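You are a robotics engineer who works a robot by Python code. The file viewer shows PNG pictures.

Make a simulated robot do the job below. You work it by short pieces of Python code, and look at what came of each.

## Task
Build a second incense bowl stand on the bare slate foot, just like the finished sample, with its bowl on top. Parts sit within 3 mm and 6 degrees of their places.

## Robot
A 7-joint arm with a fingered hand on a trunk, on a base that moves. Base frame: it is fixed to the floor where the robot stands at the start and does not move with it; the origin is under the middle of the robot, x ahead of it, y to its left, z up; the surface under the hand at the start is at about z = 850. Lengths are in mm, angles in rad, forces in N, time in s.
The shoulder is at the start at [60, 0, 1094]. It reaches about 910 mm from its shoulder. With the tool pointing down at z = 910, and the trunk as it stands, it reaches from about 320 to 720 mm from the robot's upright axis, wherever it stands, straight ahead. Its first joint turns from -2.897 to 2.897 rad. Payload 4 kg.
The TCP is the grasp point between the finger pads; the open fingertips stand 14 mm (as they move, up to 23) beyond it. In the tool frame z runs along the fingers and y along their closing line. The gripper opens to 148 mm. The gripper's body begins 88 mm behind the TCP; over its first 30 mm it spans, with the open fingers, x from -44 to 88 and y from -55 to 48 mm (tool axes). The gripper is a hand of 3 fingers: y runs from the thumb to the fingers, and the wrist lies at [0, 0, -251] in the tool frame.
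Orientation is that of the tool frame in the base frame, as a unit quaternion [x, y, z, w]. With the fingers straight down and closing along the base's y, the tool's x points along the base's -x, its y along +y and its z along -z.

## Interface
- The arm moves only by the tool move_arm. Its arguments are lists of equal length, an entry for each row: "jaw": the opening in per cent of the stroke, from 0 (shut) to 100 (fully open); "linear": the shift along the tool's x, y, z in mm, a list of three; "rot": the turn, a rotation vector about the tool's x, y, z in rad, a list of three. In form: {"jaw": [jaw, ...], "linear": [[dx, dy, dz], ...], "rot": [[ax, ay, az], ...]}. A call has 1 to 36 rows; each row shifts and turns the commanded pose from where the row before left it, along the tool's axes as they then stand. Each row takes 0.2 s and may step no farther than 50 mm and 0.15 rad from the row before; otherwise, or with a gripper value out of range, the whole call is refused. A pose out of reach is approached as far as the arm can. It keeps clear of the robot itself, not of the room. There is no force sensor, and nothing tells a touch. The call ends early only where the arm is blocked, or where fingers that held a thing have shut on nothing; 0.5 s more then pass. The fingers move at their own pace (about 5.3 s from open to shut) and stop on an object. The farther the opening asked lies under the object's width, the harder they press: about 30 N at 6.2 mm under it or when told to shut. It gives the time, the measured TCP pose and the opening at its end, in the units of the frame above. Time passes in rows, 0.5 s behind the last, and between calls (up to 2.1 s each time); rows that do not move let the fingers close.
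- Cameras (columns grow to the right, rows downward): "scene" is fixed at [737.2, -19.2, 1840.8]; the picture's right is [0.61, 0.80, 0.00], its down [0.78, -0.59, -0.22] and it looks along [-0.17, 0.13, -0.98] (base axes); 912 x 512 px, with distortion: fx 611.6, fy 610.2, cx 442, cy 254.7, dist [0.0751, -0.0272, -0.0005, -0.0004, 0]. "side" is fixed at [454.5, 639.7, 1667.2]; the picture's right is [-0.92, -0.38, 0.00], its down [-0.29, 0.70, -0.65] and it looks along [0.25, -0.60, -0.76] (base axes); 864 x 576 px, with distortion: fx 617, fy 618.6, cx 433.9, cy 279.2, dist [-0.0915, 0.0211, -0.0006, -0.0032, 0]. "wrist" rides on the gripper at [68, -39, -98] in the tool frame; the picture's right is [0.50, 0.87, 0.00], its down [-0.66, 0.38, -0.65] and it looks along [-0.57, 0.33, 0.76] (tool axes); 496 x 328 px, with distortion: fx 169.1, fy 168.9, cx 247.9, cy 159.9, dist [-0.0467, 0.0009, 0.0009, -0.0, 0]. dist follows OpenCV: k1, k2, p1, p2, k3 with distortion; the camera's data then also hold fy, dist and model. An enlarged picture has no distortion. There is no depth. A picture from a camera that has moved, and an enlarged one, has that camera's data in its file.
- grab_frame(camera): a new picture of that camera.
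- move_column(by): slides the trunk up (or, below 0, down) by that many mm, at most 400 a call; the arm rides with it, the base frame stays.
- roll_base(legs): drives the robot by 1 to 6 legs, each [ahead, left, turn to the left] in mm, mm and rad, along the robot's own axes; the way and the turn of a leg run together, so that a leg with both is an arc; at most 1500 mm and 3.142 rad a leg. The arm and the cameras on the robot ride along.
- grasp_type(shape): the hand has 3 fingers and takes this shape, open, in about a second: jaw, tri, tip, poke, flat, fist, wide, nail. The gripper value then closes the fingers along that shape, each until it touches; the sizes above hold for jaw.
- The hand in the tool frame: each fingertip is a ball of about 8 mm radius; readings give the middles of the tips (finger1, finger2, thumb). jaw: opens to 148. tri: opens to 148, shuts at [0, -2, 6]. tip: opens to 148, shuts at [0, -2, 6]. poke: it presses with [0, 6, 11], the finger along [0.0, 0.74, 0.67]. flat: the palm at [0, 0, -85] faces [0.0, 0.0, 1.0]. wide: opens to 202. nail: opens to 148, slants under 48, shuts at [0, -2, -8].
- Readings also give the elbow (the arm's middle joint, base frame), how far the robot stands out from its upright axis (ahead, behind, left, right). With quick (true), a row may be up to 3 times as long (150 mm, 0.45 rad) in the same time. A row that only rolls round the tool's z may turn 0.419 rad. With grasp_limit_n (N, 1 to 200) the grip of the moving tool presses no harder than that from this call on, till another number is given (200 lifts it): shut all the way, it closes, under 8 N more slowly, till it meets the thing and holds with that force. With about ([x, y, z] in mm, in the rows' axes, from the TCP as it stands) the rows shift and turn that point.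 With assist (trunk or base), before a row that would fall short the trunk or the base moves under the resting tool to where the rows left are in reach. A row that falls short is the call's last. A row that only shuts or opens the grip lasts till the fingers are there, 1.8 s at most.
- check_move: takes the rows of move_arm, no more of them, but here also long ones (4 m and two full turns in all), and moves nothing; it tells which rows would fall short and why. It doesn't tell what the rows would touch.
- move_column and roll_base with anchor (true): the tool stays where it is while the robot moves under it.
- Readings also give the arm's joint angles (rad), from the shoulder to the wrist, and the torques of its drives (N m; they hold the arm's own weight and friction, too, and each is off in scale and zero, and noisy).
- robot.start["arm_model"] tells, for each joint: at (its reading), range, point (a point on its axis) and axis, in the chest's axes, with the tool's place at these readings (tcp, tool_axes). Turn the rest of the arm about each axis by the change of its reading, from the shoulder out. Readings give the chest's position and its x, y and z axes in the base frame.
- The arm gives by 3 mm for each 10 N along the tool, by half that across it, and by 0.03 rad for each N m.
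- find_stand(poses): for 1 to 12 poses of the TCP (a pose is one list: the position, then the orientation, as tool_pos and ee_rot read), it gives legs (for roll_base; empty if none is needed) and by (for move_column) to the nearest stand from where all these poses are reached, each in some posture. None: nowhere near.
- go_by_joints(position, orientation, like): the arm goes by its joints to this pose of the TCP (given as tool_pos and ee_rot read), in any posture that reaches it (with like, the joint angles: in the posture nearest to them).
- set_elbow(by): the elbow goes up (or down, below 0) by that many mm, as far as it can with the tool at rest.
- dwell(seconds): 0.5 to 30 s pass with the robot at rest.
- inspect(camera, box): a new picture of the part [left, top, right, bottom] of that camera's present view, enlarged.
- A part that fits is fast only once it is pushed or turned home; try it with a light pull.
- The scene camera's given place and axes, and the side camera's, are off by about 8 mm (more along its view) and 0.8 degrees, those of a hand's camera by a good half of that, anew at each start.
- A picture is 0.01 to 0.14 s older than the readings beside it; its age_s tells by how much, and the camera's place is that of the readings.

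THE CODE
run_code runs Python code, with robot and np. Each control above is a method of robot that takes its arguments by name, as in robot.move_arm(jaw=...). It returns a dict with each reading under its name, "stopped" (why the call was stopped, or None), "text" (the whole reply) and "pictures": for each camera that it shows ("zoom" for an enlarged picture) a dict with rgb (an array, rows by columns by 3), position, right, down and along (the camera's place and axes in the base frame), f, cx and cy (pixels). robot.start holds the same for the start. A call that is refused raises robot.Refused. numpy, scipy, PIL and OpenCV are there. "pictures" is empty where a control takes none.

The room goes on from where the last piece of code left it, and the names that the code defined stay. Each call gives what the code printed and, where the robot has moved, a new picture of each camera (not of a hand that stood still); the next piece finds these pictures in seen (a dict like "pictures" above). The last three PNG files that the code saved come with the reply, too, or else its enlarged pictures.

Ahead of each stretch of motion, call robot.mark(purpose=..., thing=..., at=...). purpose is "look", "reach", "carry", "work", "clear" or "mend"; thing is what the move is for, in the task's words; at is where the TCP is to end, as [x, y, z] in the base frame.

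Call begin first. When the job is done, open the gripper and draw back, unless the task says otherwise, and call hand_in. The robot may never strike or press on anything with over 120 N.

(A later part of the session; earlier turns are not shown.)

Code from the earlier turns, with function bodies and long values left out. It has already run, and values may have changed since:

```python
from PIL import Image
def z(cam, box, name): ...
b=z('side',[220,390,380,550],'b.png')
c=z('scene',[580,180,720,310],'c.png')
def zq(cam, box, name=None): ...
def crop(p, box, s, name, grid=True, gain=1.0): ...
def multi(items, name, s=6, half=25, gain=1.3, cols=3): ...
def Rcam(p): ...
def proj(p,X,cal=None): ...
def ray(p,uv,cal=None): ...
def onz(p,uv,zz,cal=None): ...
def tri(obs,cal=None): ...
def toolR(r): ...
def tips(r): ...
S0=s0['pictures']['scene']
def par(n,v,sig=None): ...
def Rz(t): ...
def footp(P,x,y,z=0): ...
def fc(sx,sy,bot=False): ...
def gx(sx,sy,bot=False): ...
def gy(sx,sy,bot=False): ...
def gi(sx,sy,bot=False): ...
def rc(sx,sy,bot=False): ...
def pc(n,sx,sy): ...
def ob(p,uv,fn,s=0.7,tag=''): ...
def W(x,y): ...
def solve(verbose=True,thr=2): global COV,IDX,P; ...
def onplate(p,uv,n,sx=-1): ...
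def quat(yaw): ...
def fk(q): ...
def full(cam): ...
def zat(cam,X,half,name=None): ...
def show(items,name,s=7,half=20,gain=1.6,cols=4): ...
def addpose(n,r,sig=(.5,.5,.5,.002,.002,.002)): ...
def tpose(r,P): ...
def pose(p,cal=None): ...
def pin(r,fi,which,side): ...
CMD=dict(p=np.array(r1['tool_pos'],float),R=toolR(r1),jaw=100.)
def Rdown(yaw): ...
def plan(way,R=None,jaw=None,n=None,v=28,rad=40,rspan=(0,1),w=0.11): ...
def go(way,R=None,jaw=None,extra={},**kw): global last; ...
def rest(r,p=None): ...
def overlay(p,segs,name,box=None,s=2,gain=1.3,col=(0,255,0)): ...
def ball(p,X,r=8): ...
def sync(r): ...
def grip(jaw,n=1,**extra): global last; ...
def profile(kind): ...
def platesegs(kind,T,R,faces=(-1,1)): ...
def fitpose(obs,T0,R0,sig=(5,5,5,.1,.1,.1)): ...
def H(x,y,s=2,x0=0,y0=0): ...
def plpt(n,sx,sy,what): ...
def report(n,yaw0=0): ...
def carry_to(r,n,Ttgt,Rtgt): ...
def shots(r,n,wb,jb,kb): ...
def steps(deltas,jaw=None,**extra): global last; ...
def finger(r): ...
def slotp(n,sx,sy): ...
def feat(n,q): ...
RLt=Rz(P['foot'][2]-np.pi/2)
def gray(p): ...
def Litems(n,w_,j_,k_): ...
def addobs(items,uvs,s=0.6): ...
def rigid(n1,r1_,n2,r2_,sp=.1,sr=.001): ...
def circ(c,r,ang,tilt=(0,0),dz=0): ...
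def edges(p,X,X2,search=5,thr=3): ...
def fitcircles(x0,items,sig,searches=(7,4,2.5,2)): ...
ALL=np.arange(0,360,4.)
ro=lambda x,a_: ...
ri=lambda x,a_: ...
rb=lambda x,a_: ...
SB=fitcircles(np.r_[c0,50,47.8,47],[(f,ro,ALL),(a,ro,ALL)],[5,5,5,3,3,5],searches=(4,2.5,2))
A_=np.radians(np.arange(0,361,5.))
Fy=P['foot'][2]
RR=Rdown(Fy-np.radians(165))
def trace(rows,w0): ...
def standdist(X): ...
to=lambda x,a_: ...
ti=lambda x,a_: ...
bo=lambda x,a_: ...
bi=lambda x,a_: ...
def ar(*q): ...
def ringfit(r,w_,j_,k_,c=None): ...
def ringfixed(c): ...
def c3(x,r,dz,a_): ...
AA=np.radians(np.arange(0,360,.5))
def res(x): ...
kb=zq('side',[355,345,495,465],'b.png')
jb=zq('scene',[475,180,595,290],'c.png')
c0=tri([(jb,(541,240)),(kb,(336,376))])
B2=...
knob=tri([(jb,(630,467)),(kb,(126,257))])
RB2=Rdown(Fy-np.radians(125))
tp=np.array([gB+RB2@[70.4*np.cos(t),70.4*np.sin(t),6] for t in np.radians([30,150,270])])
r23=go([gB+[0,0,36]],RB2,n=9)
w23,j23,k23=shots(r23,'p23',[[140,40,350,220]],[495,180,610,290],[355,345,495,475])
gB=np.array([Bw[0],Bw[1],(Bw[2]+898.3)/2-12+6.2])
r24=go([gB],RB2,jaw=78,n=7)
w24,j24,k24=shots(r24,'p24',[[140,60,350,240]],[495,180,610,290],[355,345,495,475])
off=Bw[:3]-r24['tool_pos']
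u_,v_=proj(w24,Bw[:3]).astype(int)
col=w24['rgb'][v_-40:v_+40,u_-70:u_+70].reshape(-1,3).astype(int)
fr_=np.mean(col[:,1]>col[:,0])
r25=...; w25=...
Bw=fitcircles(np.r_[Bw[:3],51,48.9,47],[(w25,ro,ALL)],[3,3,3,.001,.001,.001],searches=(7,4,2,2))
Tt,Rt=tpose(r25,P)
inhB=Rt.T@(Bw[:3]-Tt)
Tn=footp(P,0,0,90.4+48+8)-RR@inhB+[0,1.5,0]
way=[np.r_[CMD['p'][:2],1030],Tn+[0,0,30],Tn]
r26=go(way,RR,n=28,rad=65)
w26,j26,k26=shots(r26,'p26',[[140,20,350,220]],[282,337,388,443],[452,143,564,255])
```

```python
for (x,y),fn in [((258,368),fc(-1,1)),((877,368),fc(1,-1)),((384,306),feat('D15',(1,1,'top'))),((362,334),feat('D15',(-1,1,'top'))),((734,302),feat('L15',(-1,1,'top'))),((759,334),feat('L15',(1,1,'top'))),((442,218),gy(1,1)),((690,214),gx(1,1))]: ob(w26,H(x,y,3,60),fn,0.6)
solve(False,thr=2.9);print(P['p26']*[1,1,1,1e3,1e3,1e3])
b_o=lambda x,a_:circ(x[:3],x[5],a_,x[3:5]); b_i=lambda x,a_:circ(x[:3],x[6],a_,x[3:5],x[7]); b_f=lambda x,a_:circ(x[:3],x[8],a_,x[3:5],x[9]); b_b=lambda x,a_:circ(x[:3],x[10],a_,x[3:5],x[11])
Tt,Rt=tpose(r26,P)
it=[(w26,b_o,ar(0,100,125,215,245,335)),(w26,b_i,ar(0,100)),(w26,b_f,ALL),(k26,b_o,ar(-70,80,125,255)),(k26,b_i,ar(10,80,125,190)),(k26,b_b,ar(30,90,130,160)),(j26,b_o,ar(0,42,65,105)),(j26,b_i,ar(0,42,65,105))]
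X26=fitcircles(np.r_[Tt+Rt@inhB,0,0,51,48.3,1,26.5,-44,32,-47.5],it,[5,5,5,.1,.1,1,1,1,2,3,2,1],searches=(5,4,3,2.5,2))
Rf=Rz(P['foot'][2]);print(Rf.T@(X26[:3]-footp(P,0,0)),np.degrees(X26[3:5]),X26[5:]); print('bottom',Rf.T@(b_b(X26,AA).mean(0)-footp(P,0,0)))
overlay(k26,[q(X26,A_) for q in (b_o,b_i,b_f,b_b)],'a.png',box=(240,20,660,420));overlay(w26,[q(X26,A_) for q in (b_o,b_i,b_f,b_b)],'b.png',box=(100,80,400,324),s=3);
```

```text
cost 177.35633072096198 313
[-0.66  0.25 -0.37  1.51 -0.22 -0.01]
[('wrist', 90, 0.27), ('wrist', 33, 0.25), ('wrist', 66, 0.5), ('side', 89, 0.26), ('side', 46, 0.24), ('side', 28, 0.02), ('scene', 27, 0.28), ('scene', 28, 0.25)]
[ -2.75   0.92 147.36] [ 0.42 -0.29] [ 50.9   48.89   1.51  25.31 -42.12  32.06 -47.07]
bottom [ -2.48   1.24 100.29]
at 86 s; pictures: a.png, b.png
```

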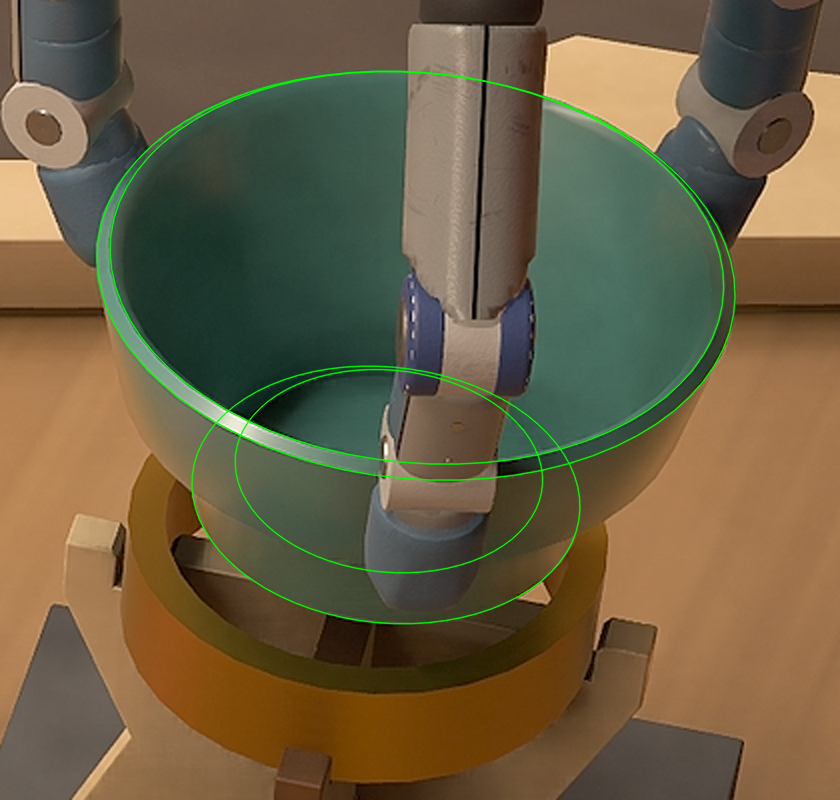

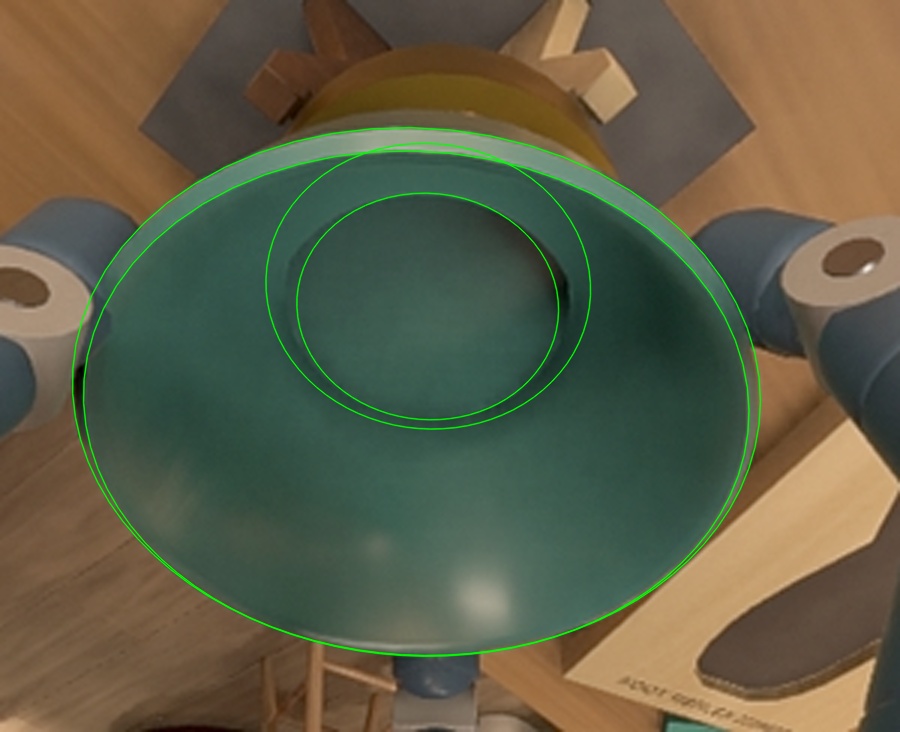

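```python
ks=zq('side',[245,225,341,321]); js=zq('scene',[568,335,660,427])
s_t=lambda x,a_:circ(x[:3],39.88,a_,(0,0),x[12]); s_b=lambda x,a_:circ(x[:3],39.88,a_,(0,0),x[12]-19.95)
it=[(ks,b_o,ar(30,230)),(ks,b_i,ar(50,210)),(js,b_o,ALL),(ks,s_t,ar(90,170)),(ks,s_b,ar(105,165))]
XS=fitcircles(np.r_[SB[:3]-[0,0,.5],0,0,X26[5:],-39],it,[5,5,5,.001,.001,.2,.2,.2,2,3,2,1,5],searches=(7,5,3,2.5,2));print(XS)
overlay(ks,[q(XS,A_) for q in (b_o,b_i,s_t,s_b)],'a.png',box=(180,20,700,560));
```

```text
[('side', 66, 0.23), ('side', 42, 0.24), ('scene', 90, 0.23), ('side', 27, 0.25), ('side', 20, 0.25)]
[ 858.44  172.26 1036.57    0.     -0.     50.99   49.03    1.5    25.31  -42.12   32.06  -47.07  -38.18]
at 86 s; pictures: a.png
```

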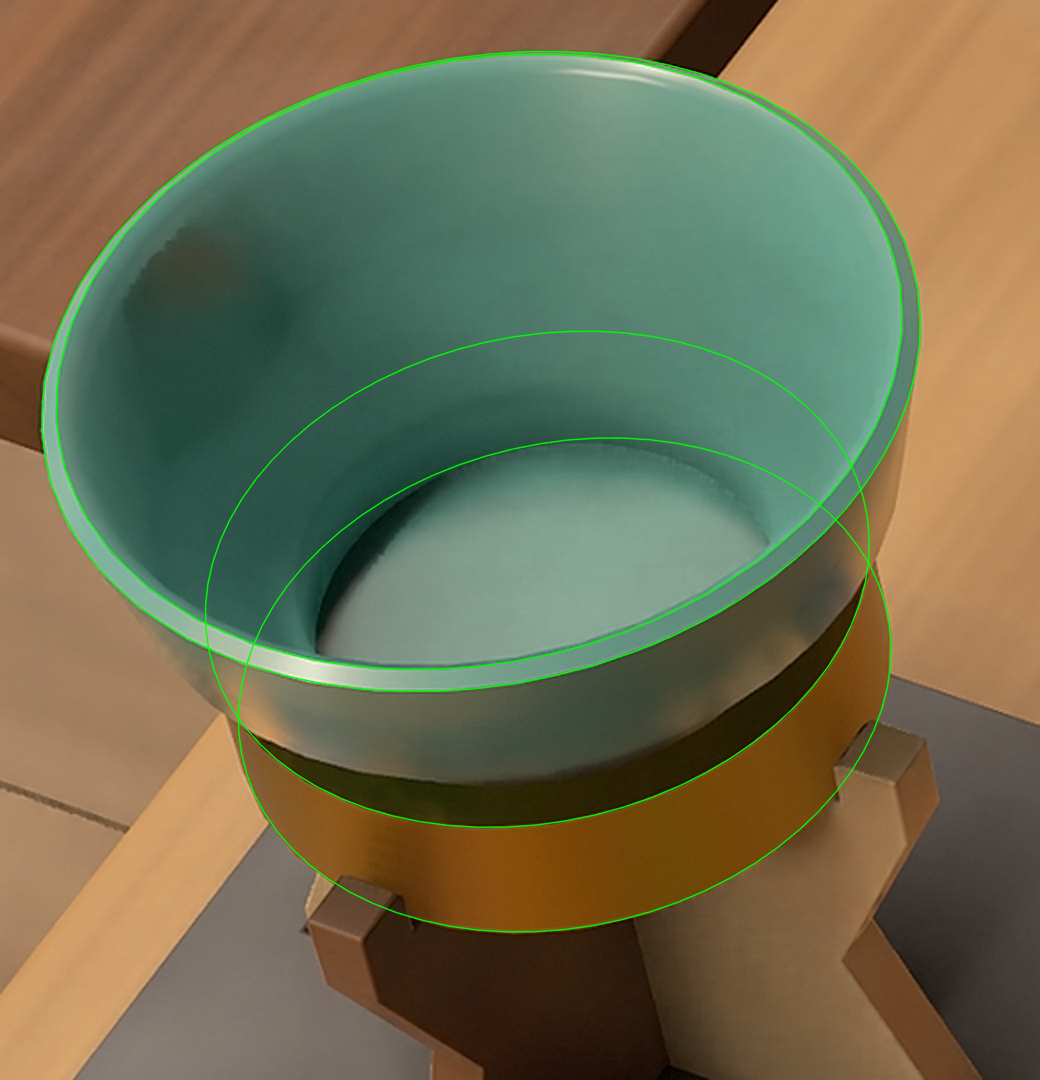

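```python
sync(r26)
dxy=Rf@[2.5,-1.2,0]
r27=steps([dxy*.25+[0,0,-.6],dxy*.4+[0,0,-1.6],dxy*.28+[0,0,-2.3],dxy*.07+[0,0,-2.6]]+[[0,0,-x] for x in (2.6,2.6,2.4,2.0,1.4,.8,.3)])
def bowlfixed(c,arcs=(0,42,65,105)):
    j_=zq('scene',[282,337,388,443]);k_=zq('side',[452,143,564,255])
    it=[(k_,b_o,ar(-70,80,125,255)),(k_,b_i,ar(10,80,125,190)),(j_,b_o,ar(*arcs)),(j_,b_i,ar(0,42,65,105))]
    x=fitcircles(np.r_[c,0,0,X26[5:]],it,[5,5,5,.1,.1]+[.01]*7,searches=(4,3,2.5,2))
    print('bowl in foot frame',Rf.T@(x[:3]-footp(P,0,0)),'tilt',np.degrees(x[3:5]));return x,j_,k_
X27,j27,k27=bowlfixed(footp(P,0,0,128.5))
overlay(k27,[q(X27,A_) for q in (b_o,b_i)],'a.png',box=(180,20,700,540));
```

```text
sync shift [-2.48 -1.57  0.36] [-1.11 -5.03  2.26]
stopped None [('clock', 88.8), ('tool_pos', [632.9, -141.4, 999.3]), ('gripper_width', 90.4), ('fingertips', [[44.4, 25.3, 6.2], [-45.5, 25.5, 6.8], [-0.6, -55.4, 5.4]]), ('joint torques', [0.21, -20.77, -2.13, -5.47, 0.04, -0.1, 0.1])] err [-1.87 -0.85  1.11]
[('side', 89, 0.24), ('side', 46, 0.24), ('scene', 28, 0.25), ('scene', 27, 0.24)]
bowl in foot frame [  0.06   0.04 128.5 ] tilt [ 0.1  -0.23]
at 89 s; pictures: scene, wrist, side, a.png
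```

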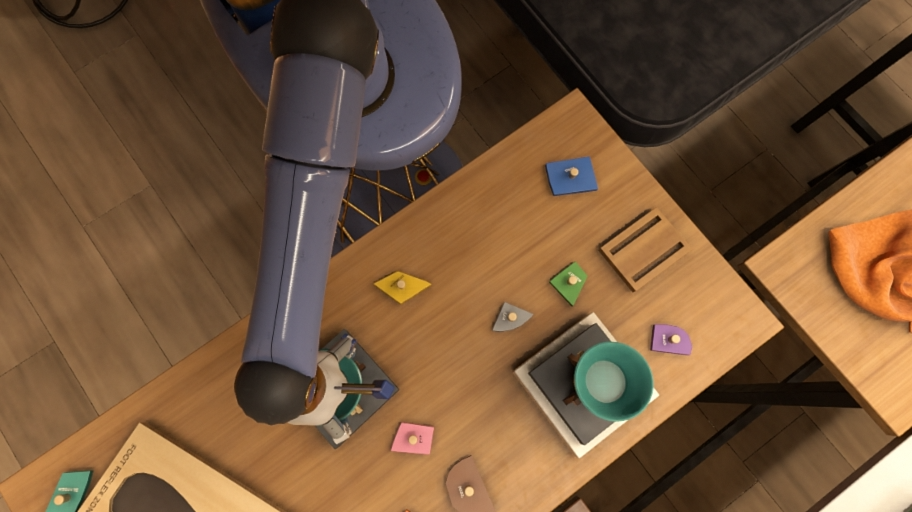

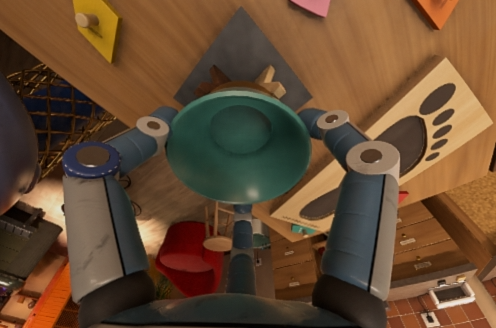

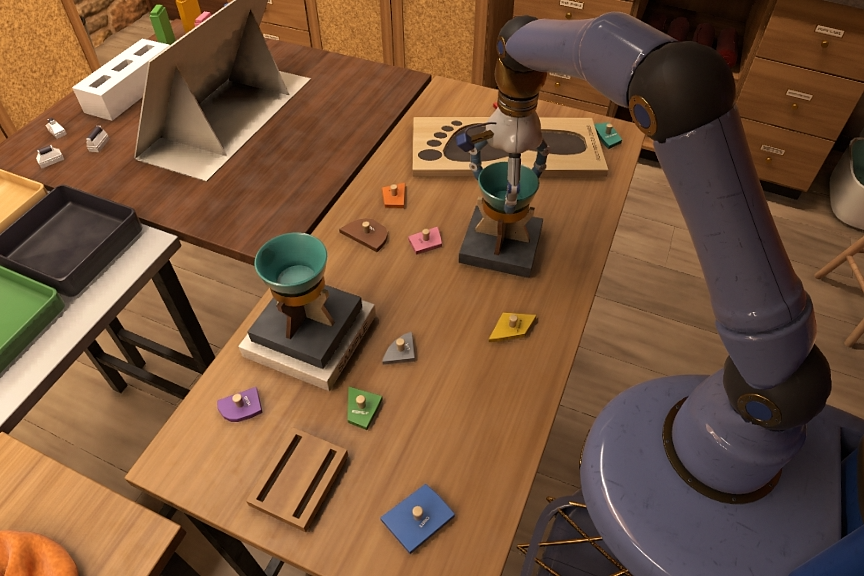

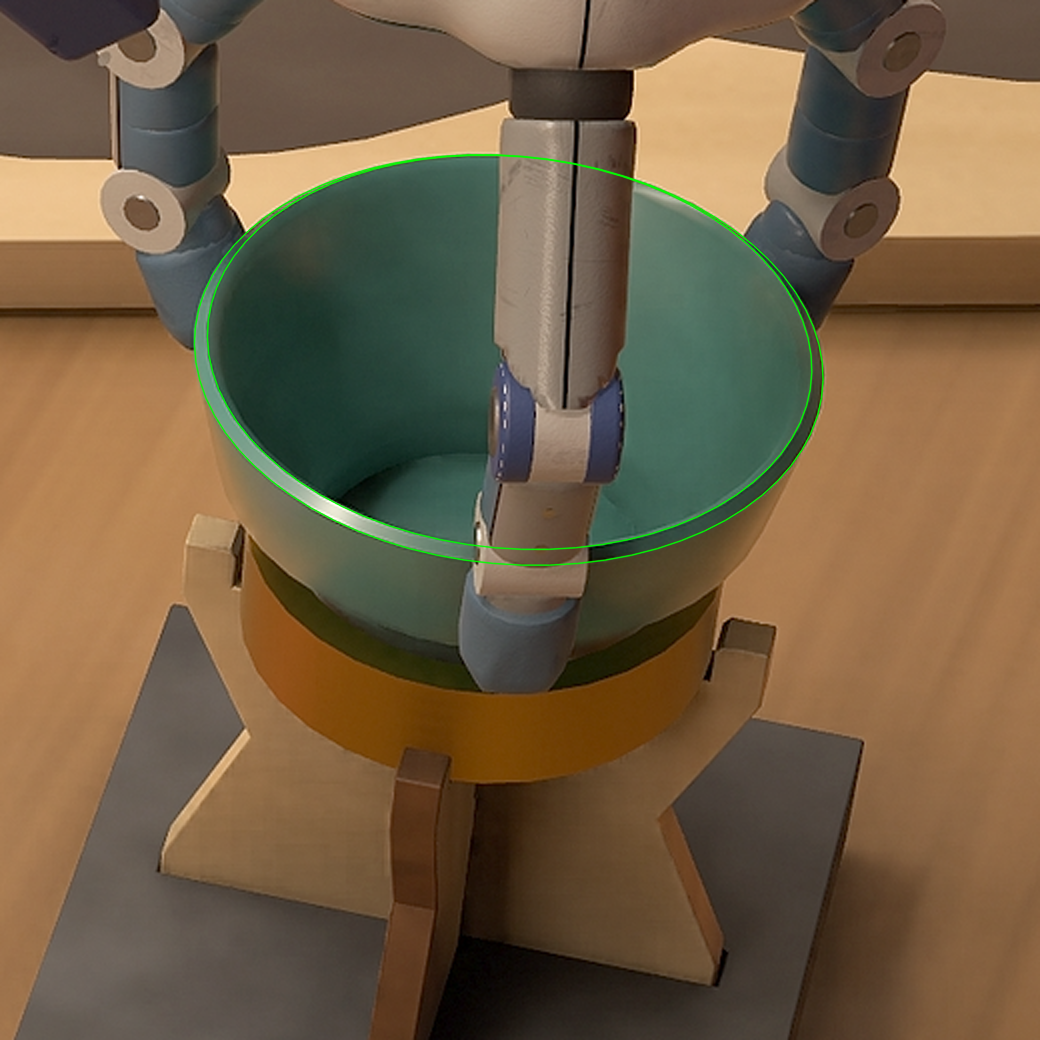

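```python
endp=np.array([505,-130,1115.])
robot.mark(purpose='clear',thing='bowl on the finished stand',at=list(endp))
rg=grip(82)
if rg['gripper_width']>116:
    r28=go([CMD['p']+[0,0,105],endp],RR,jaw=100,n=14,rad=45)
    X28,j28,k28=bowlfixed(footp(P,0,0,128.5),(0,360))
    it=[(k28,s_t,ar(70,150)),(k28,s_b,ar(50,85,110,160))]
    Xr=fitcircles(np.r_[footp(P,0,0,90.33),0,0,X26[5:],0],it,[.3,.3,5]+[.001]*10,searches=(4,3,2));print('ring',Rf.T@(Xr[:3]-footp(P,0,0)))
    sq=[[fc(*q)(P) for q in [(-1,-1),(-1,1),(1,1),(1,-1),(-1,-1)]]]
    overlay(k28,sq+platesegs('L',footp(P,0,0,78.4),RLt,(-1,))+platesegs('D',footp(P,0,0,78.4),Rz(Fy),(-1,))+[b_o(X28,A_)],'a.png',box=(160,20,700,576))
    Image.fromarray(k28['rgb']).save('b.png')
    S1=full('scene');Image.fromarray(((S1['rgb'].astype(int)+S0['rgb'])//2).astype(np.uint8)).save('c.png')
```

```text
stopped None [('clock', 90.4), ('tool_pos', [633.0, -141.4, 999.2]), ('gripper_width', 120.5), ('fingertips', [[59.6, 33.8, 6.2], [-58.6, 34.8, 5.7], [-0.1, -69.5, 6.1]]), ('joint torques', [0.15, -21.61, -2.39, -5.15, 0.0, 0.0, 0.07])]
rows 14 stopped None
  tool_pos [504.1, -130.0, 1116.1]
  gripper_width 147.7
  fingertips [[72.2, 41.2, 6.5], [-72.1, 40.8, 5.4], [-0.2, -82.1, 6.3]]
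  joint angles [0.309, 0.173, -0.578, 1.702, 0.098, 1.295, 0.295]
  joint torques [-0.53, -13.53, -0.89, -5.58, -0.11, 0.05, 0.11]
  chest position [167.5, 167.9, 1093.0]
  err [-0.9  0.   1.1] [-0.002  -0.0004 -0.0013]
[('side', 90, 0.24), ('side', 46, 0.25), ('scene', 120, 0.24), ('scene', 28, 0.01)]
bowl in foot frame [  0.19  -0.08 128.47] tilt [0.16 0.  ]
[('side', 27, 0.23), ('side', 29, 0.23)]
ring [ 0.06  0.03 90.44]
at 94 s; pictures: scene, wrist, side, a.png, b.png, c.png
```

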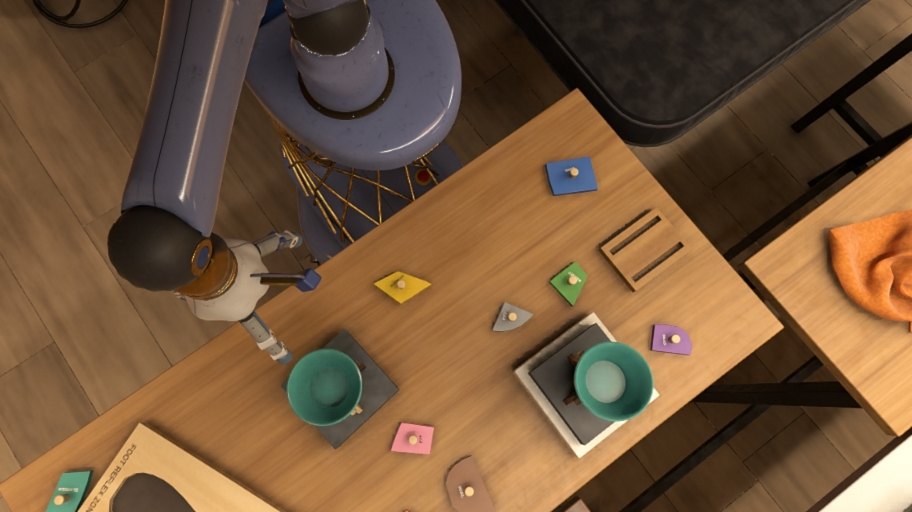

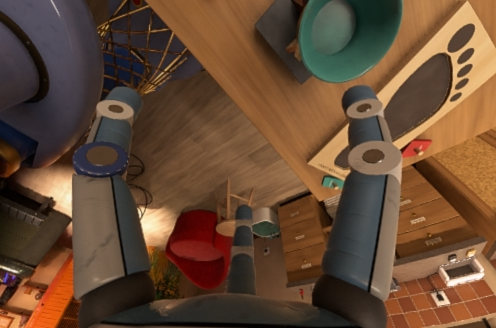

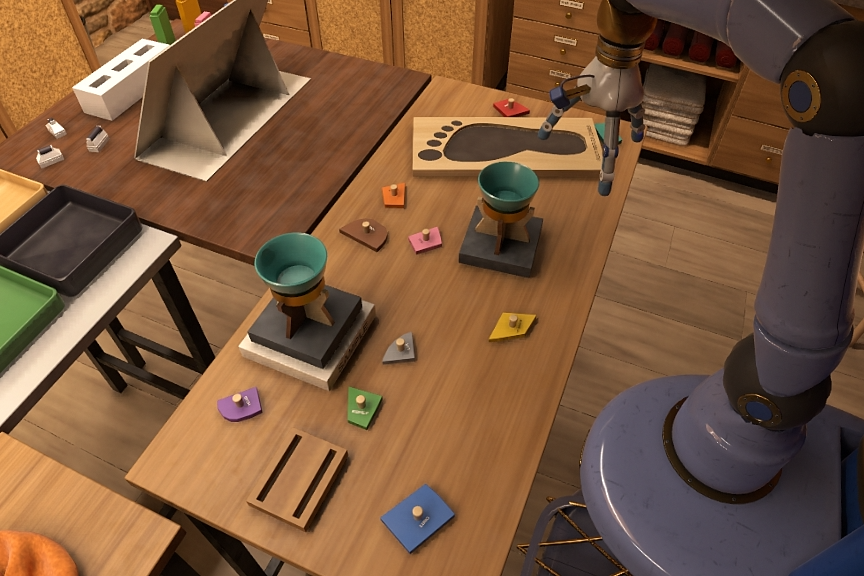

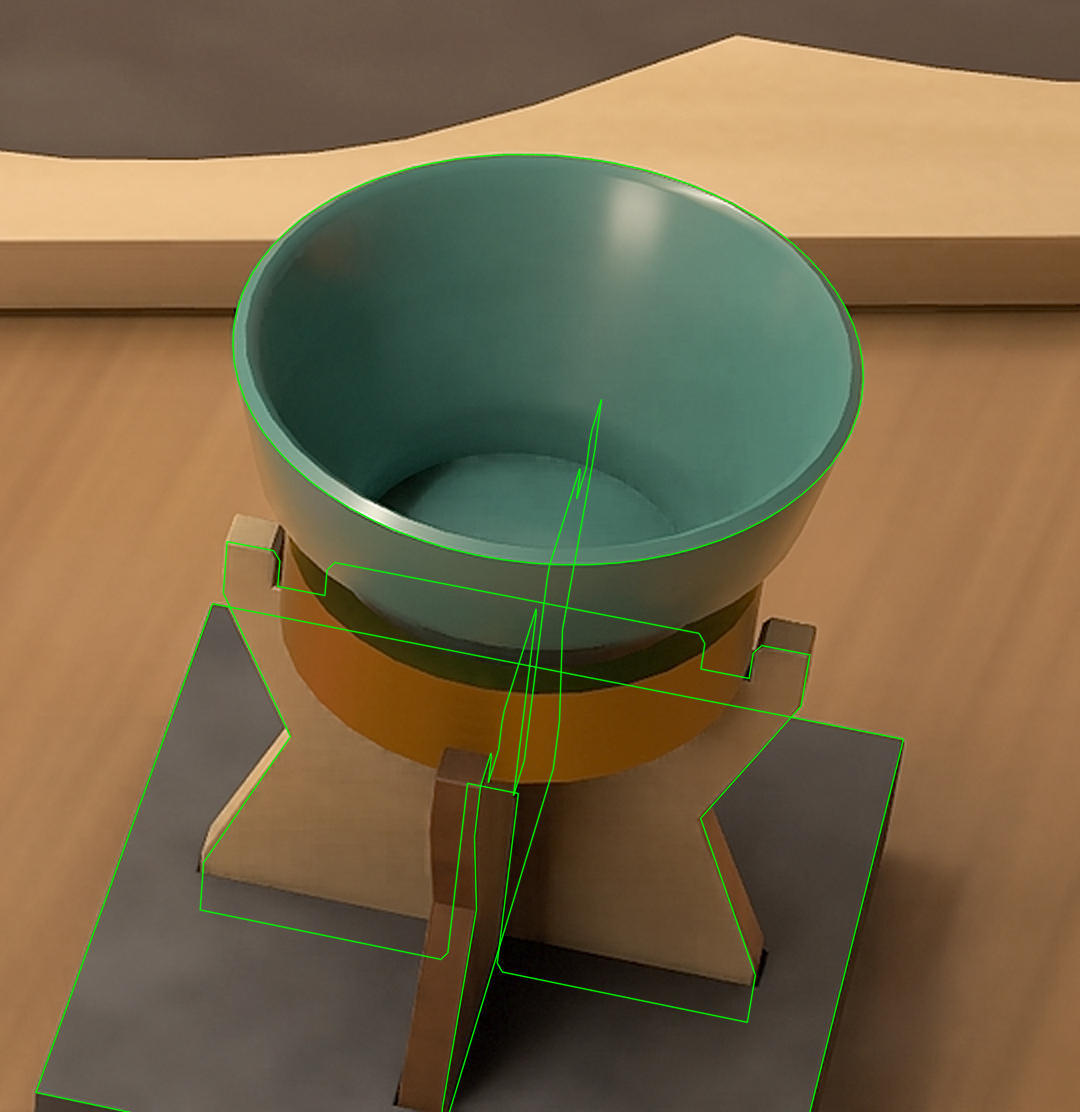

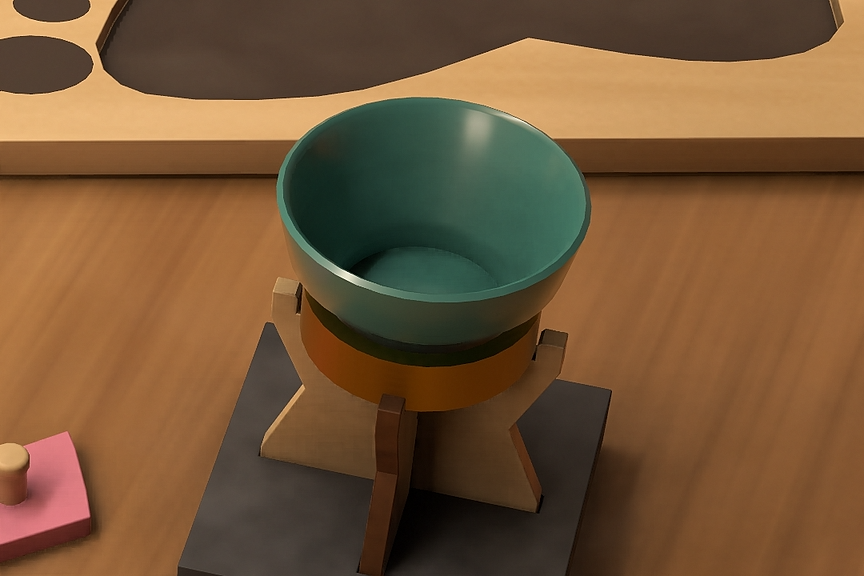

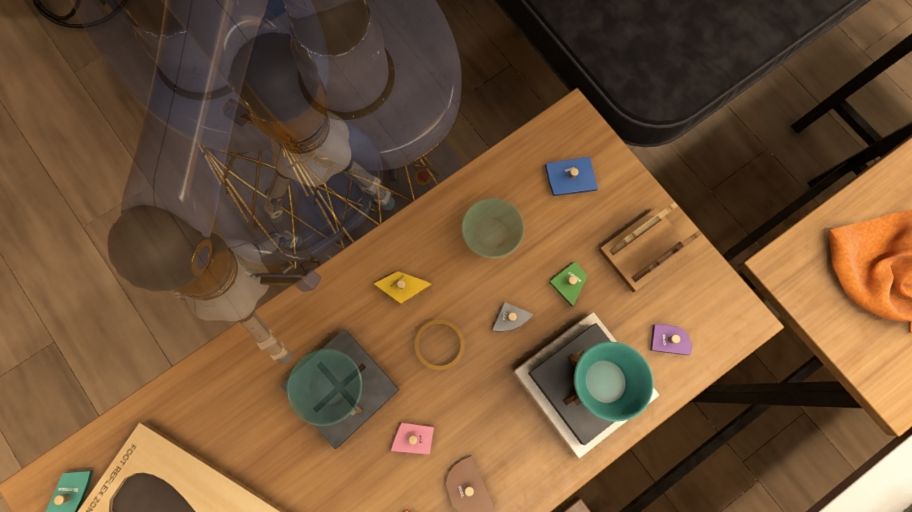

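Request:
hand_in()

```text
Handed in.
```

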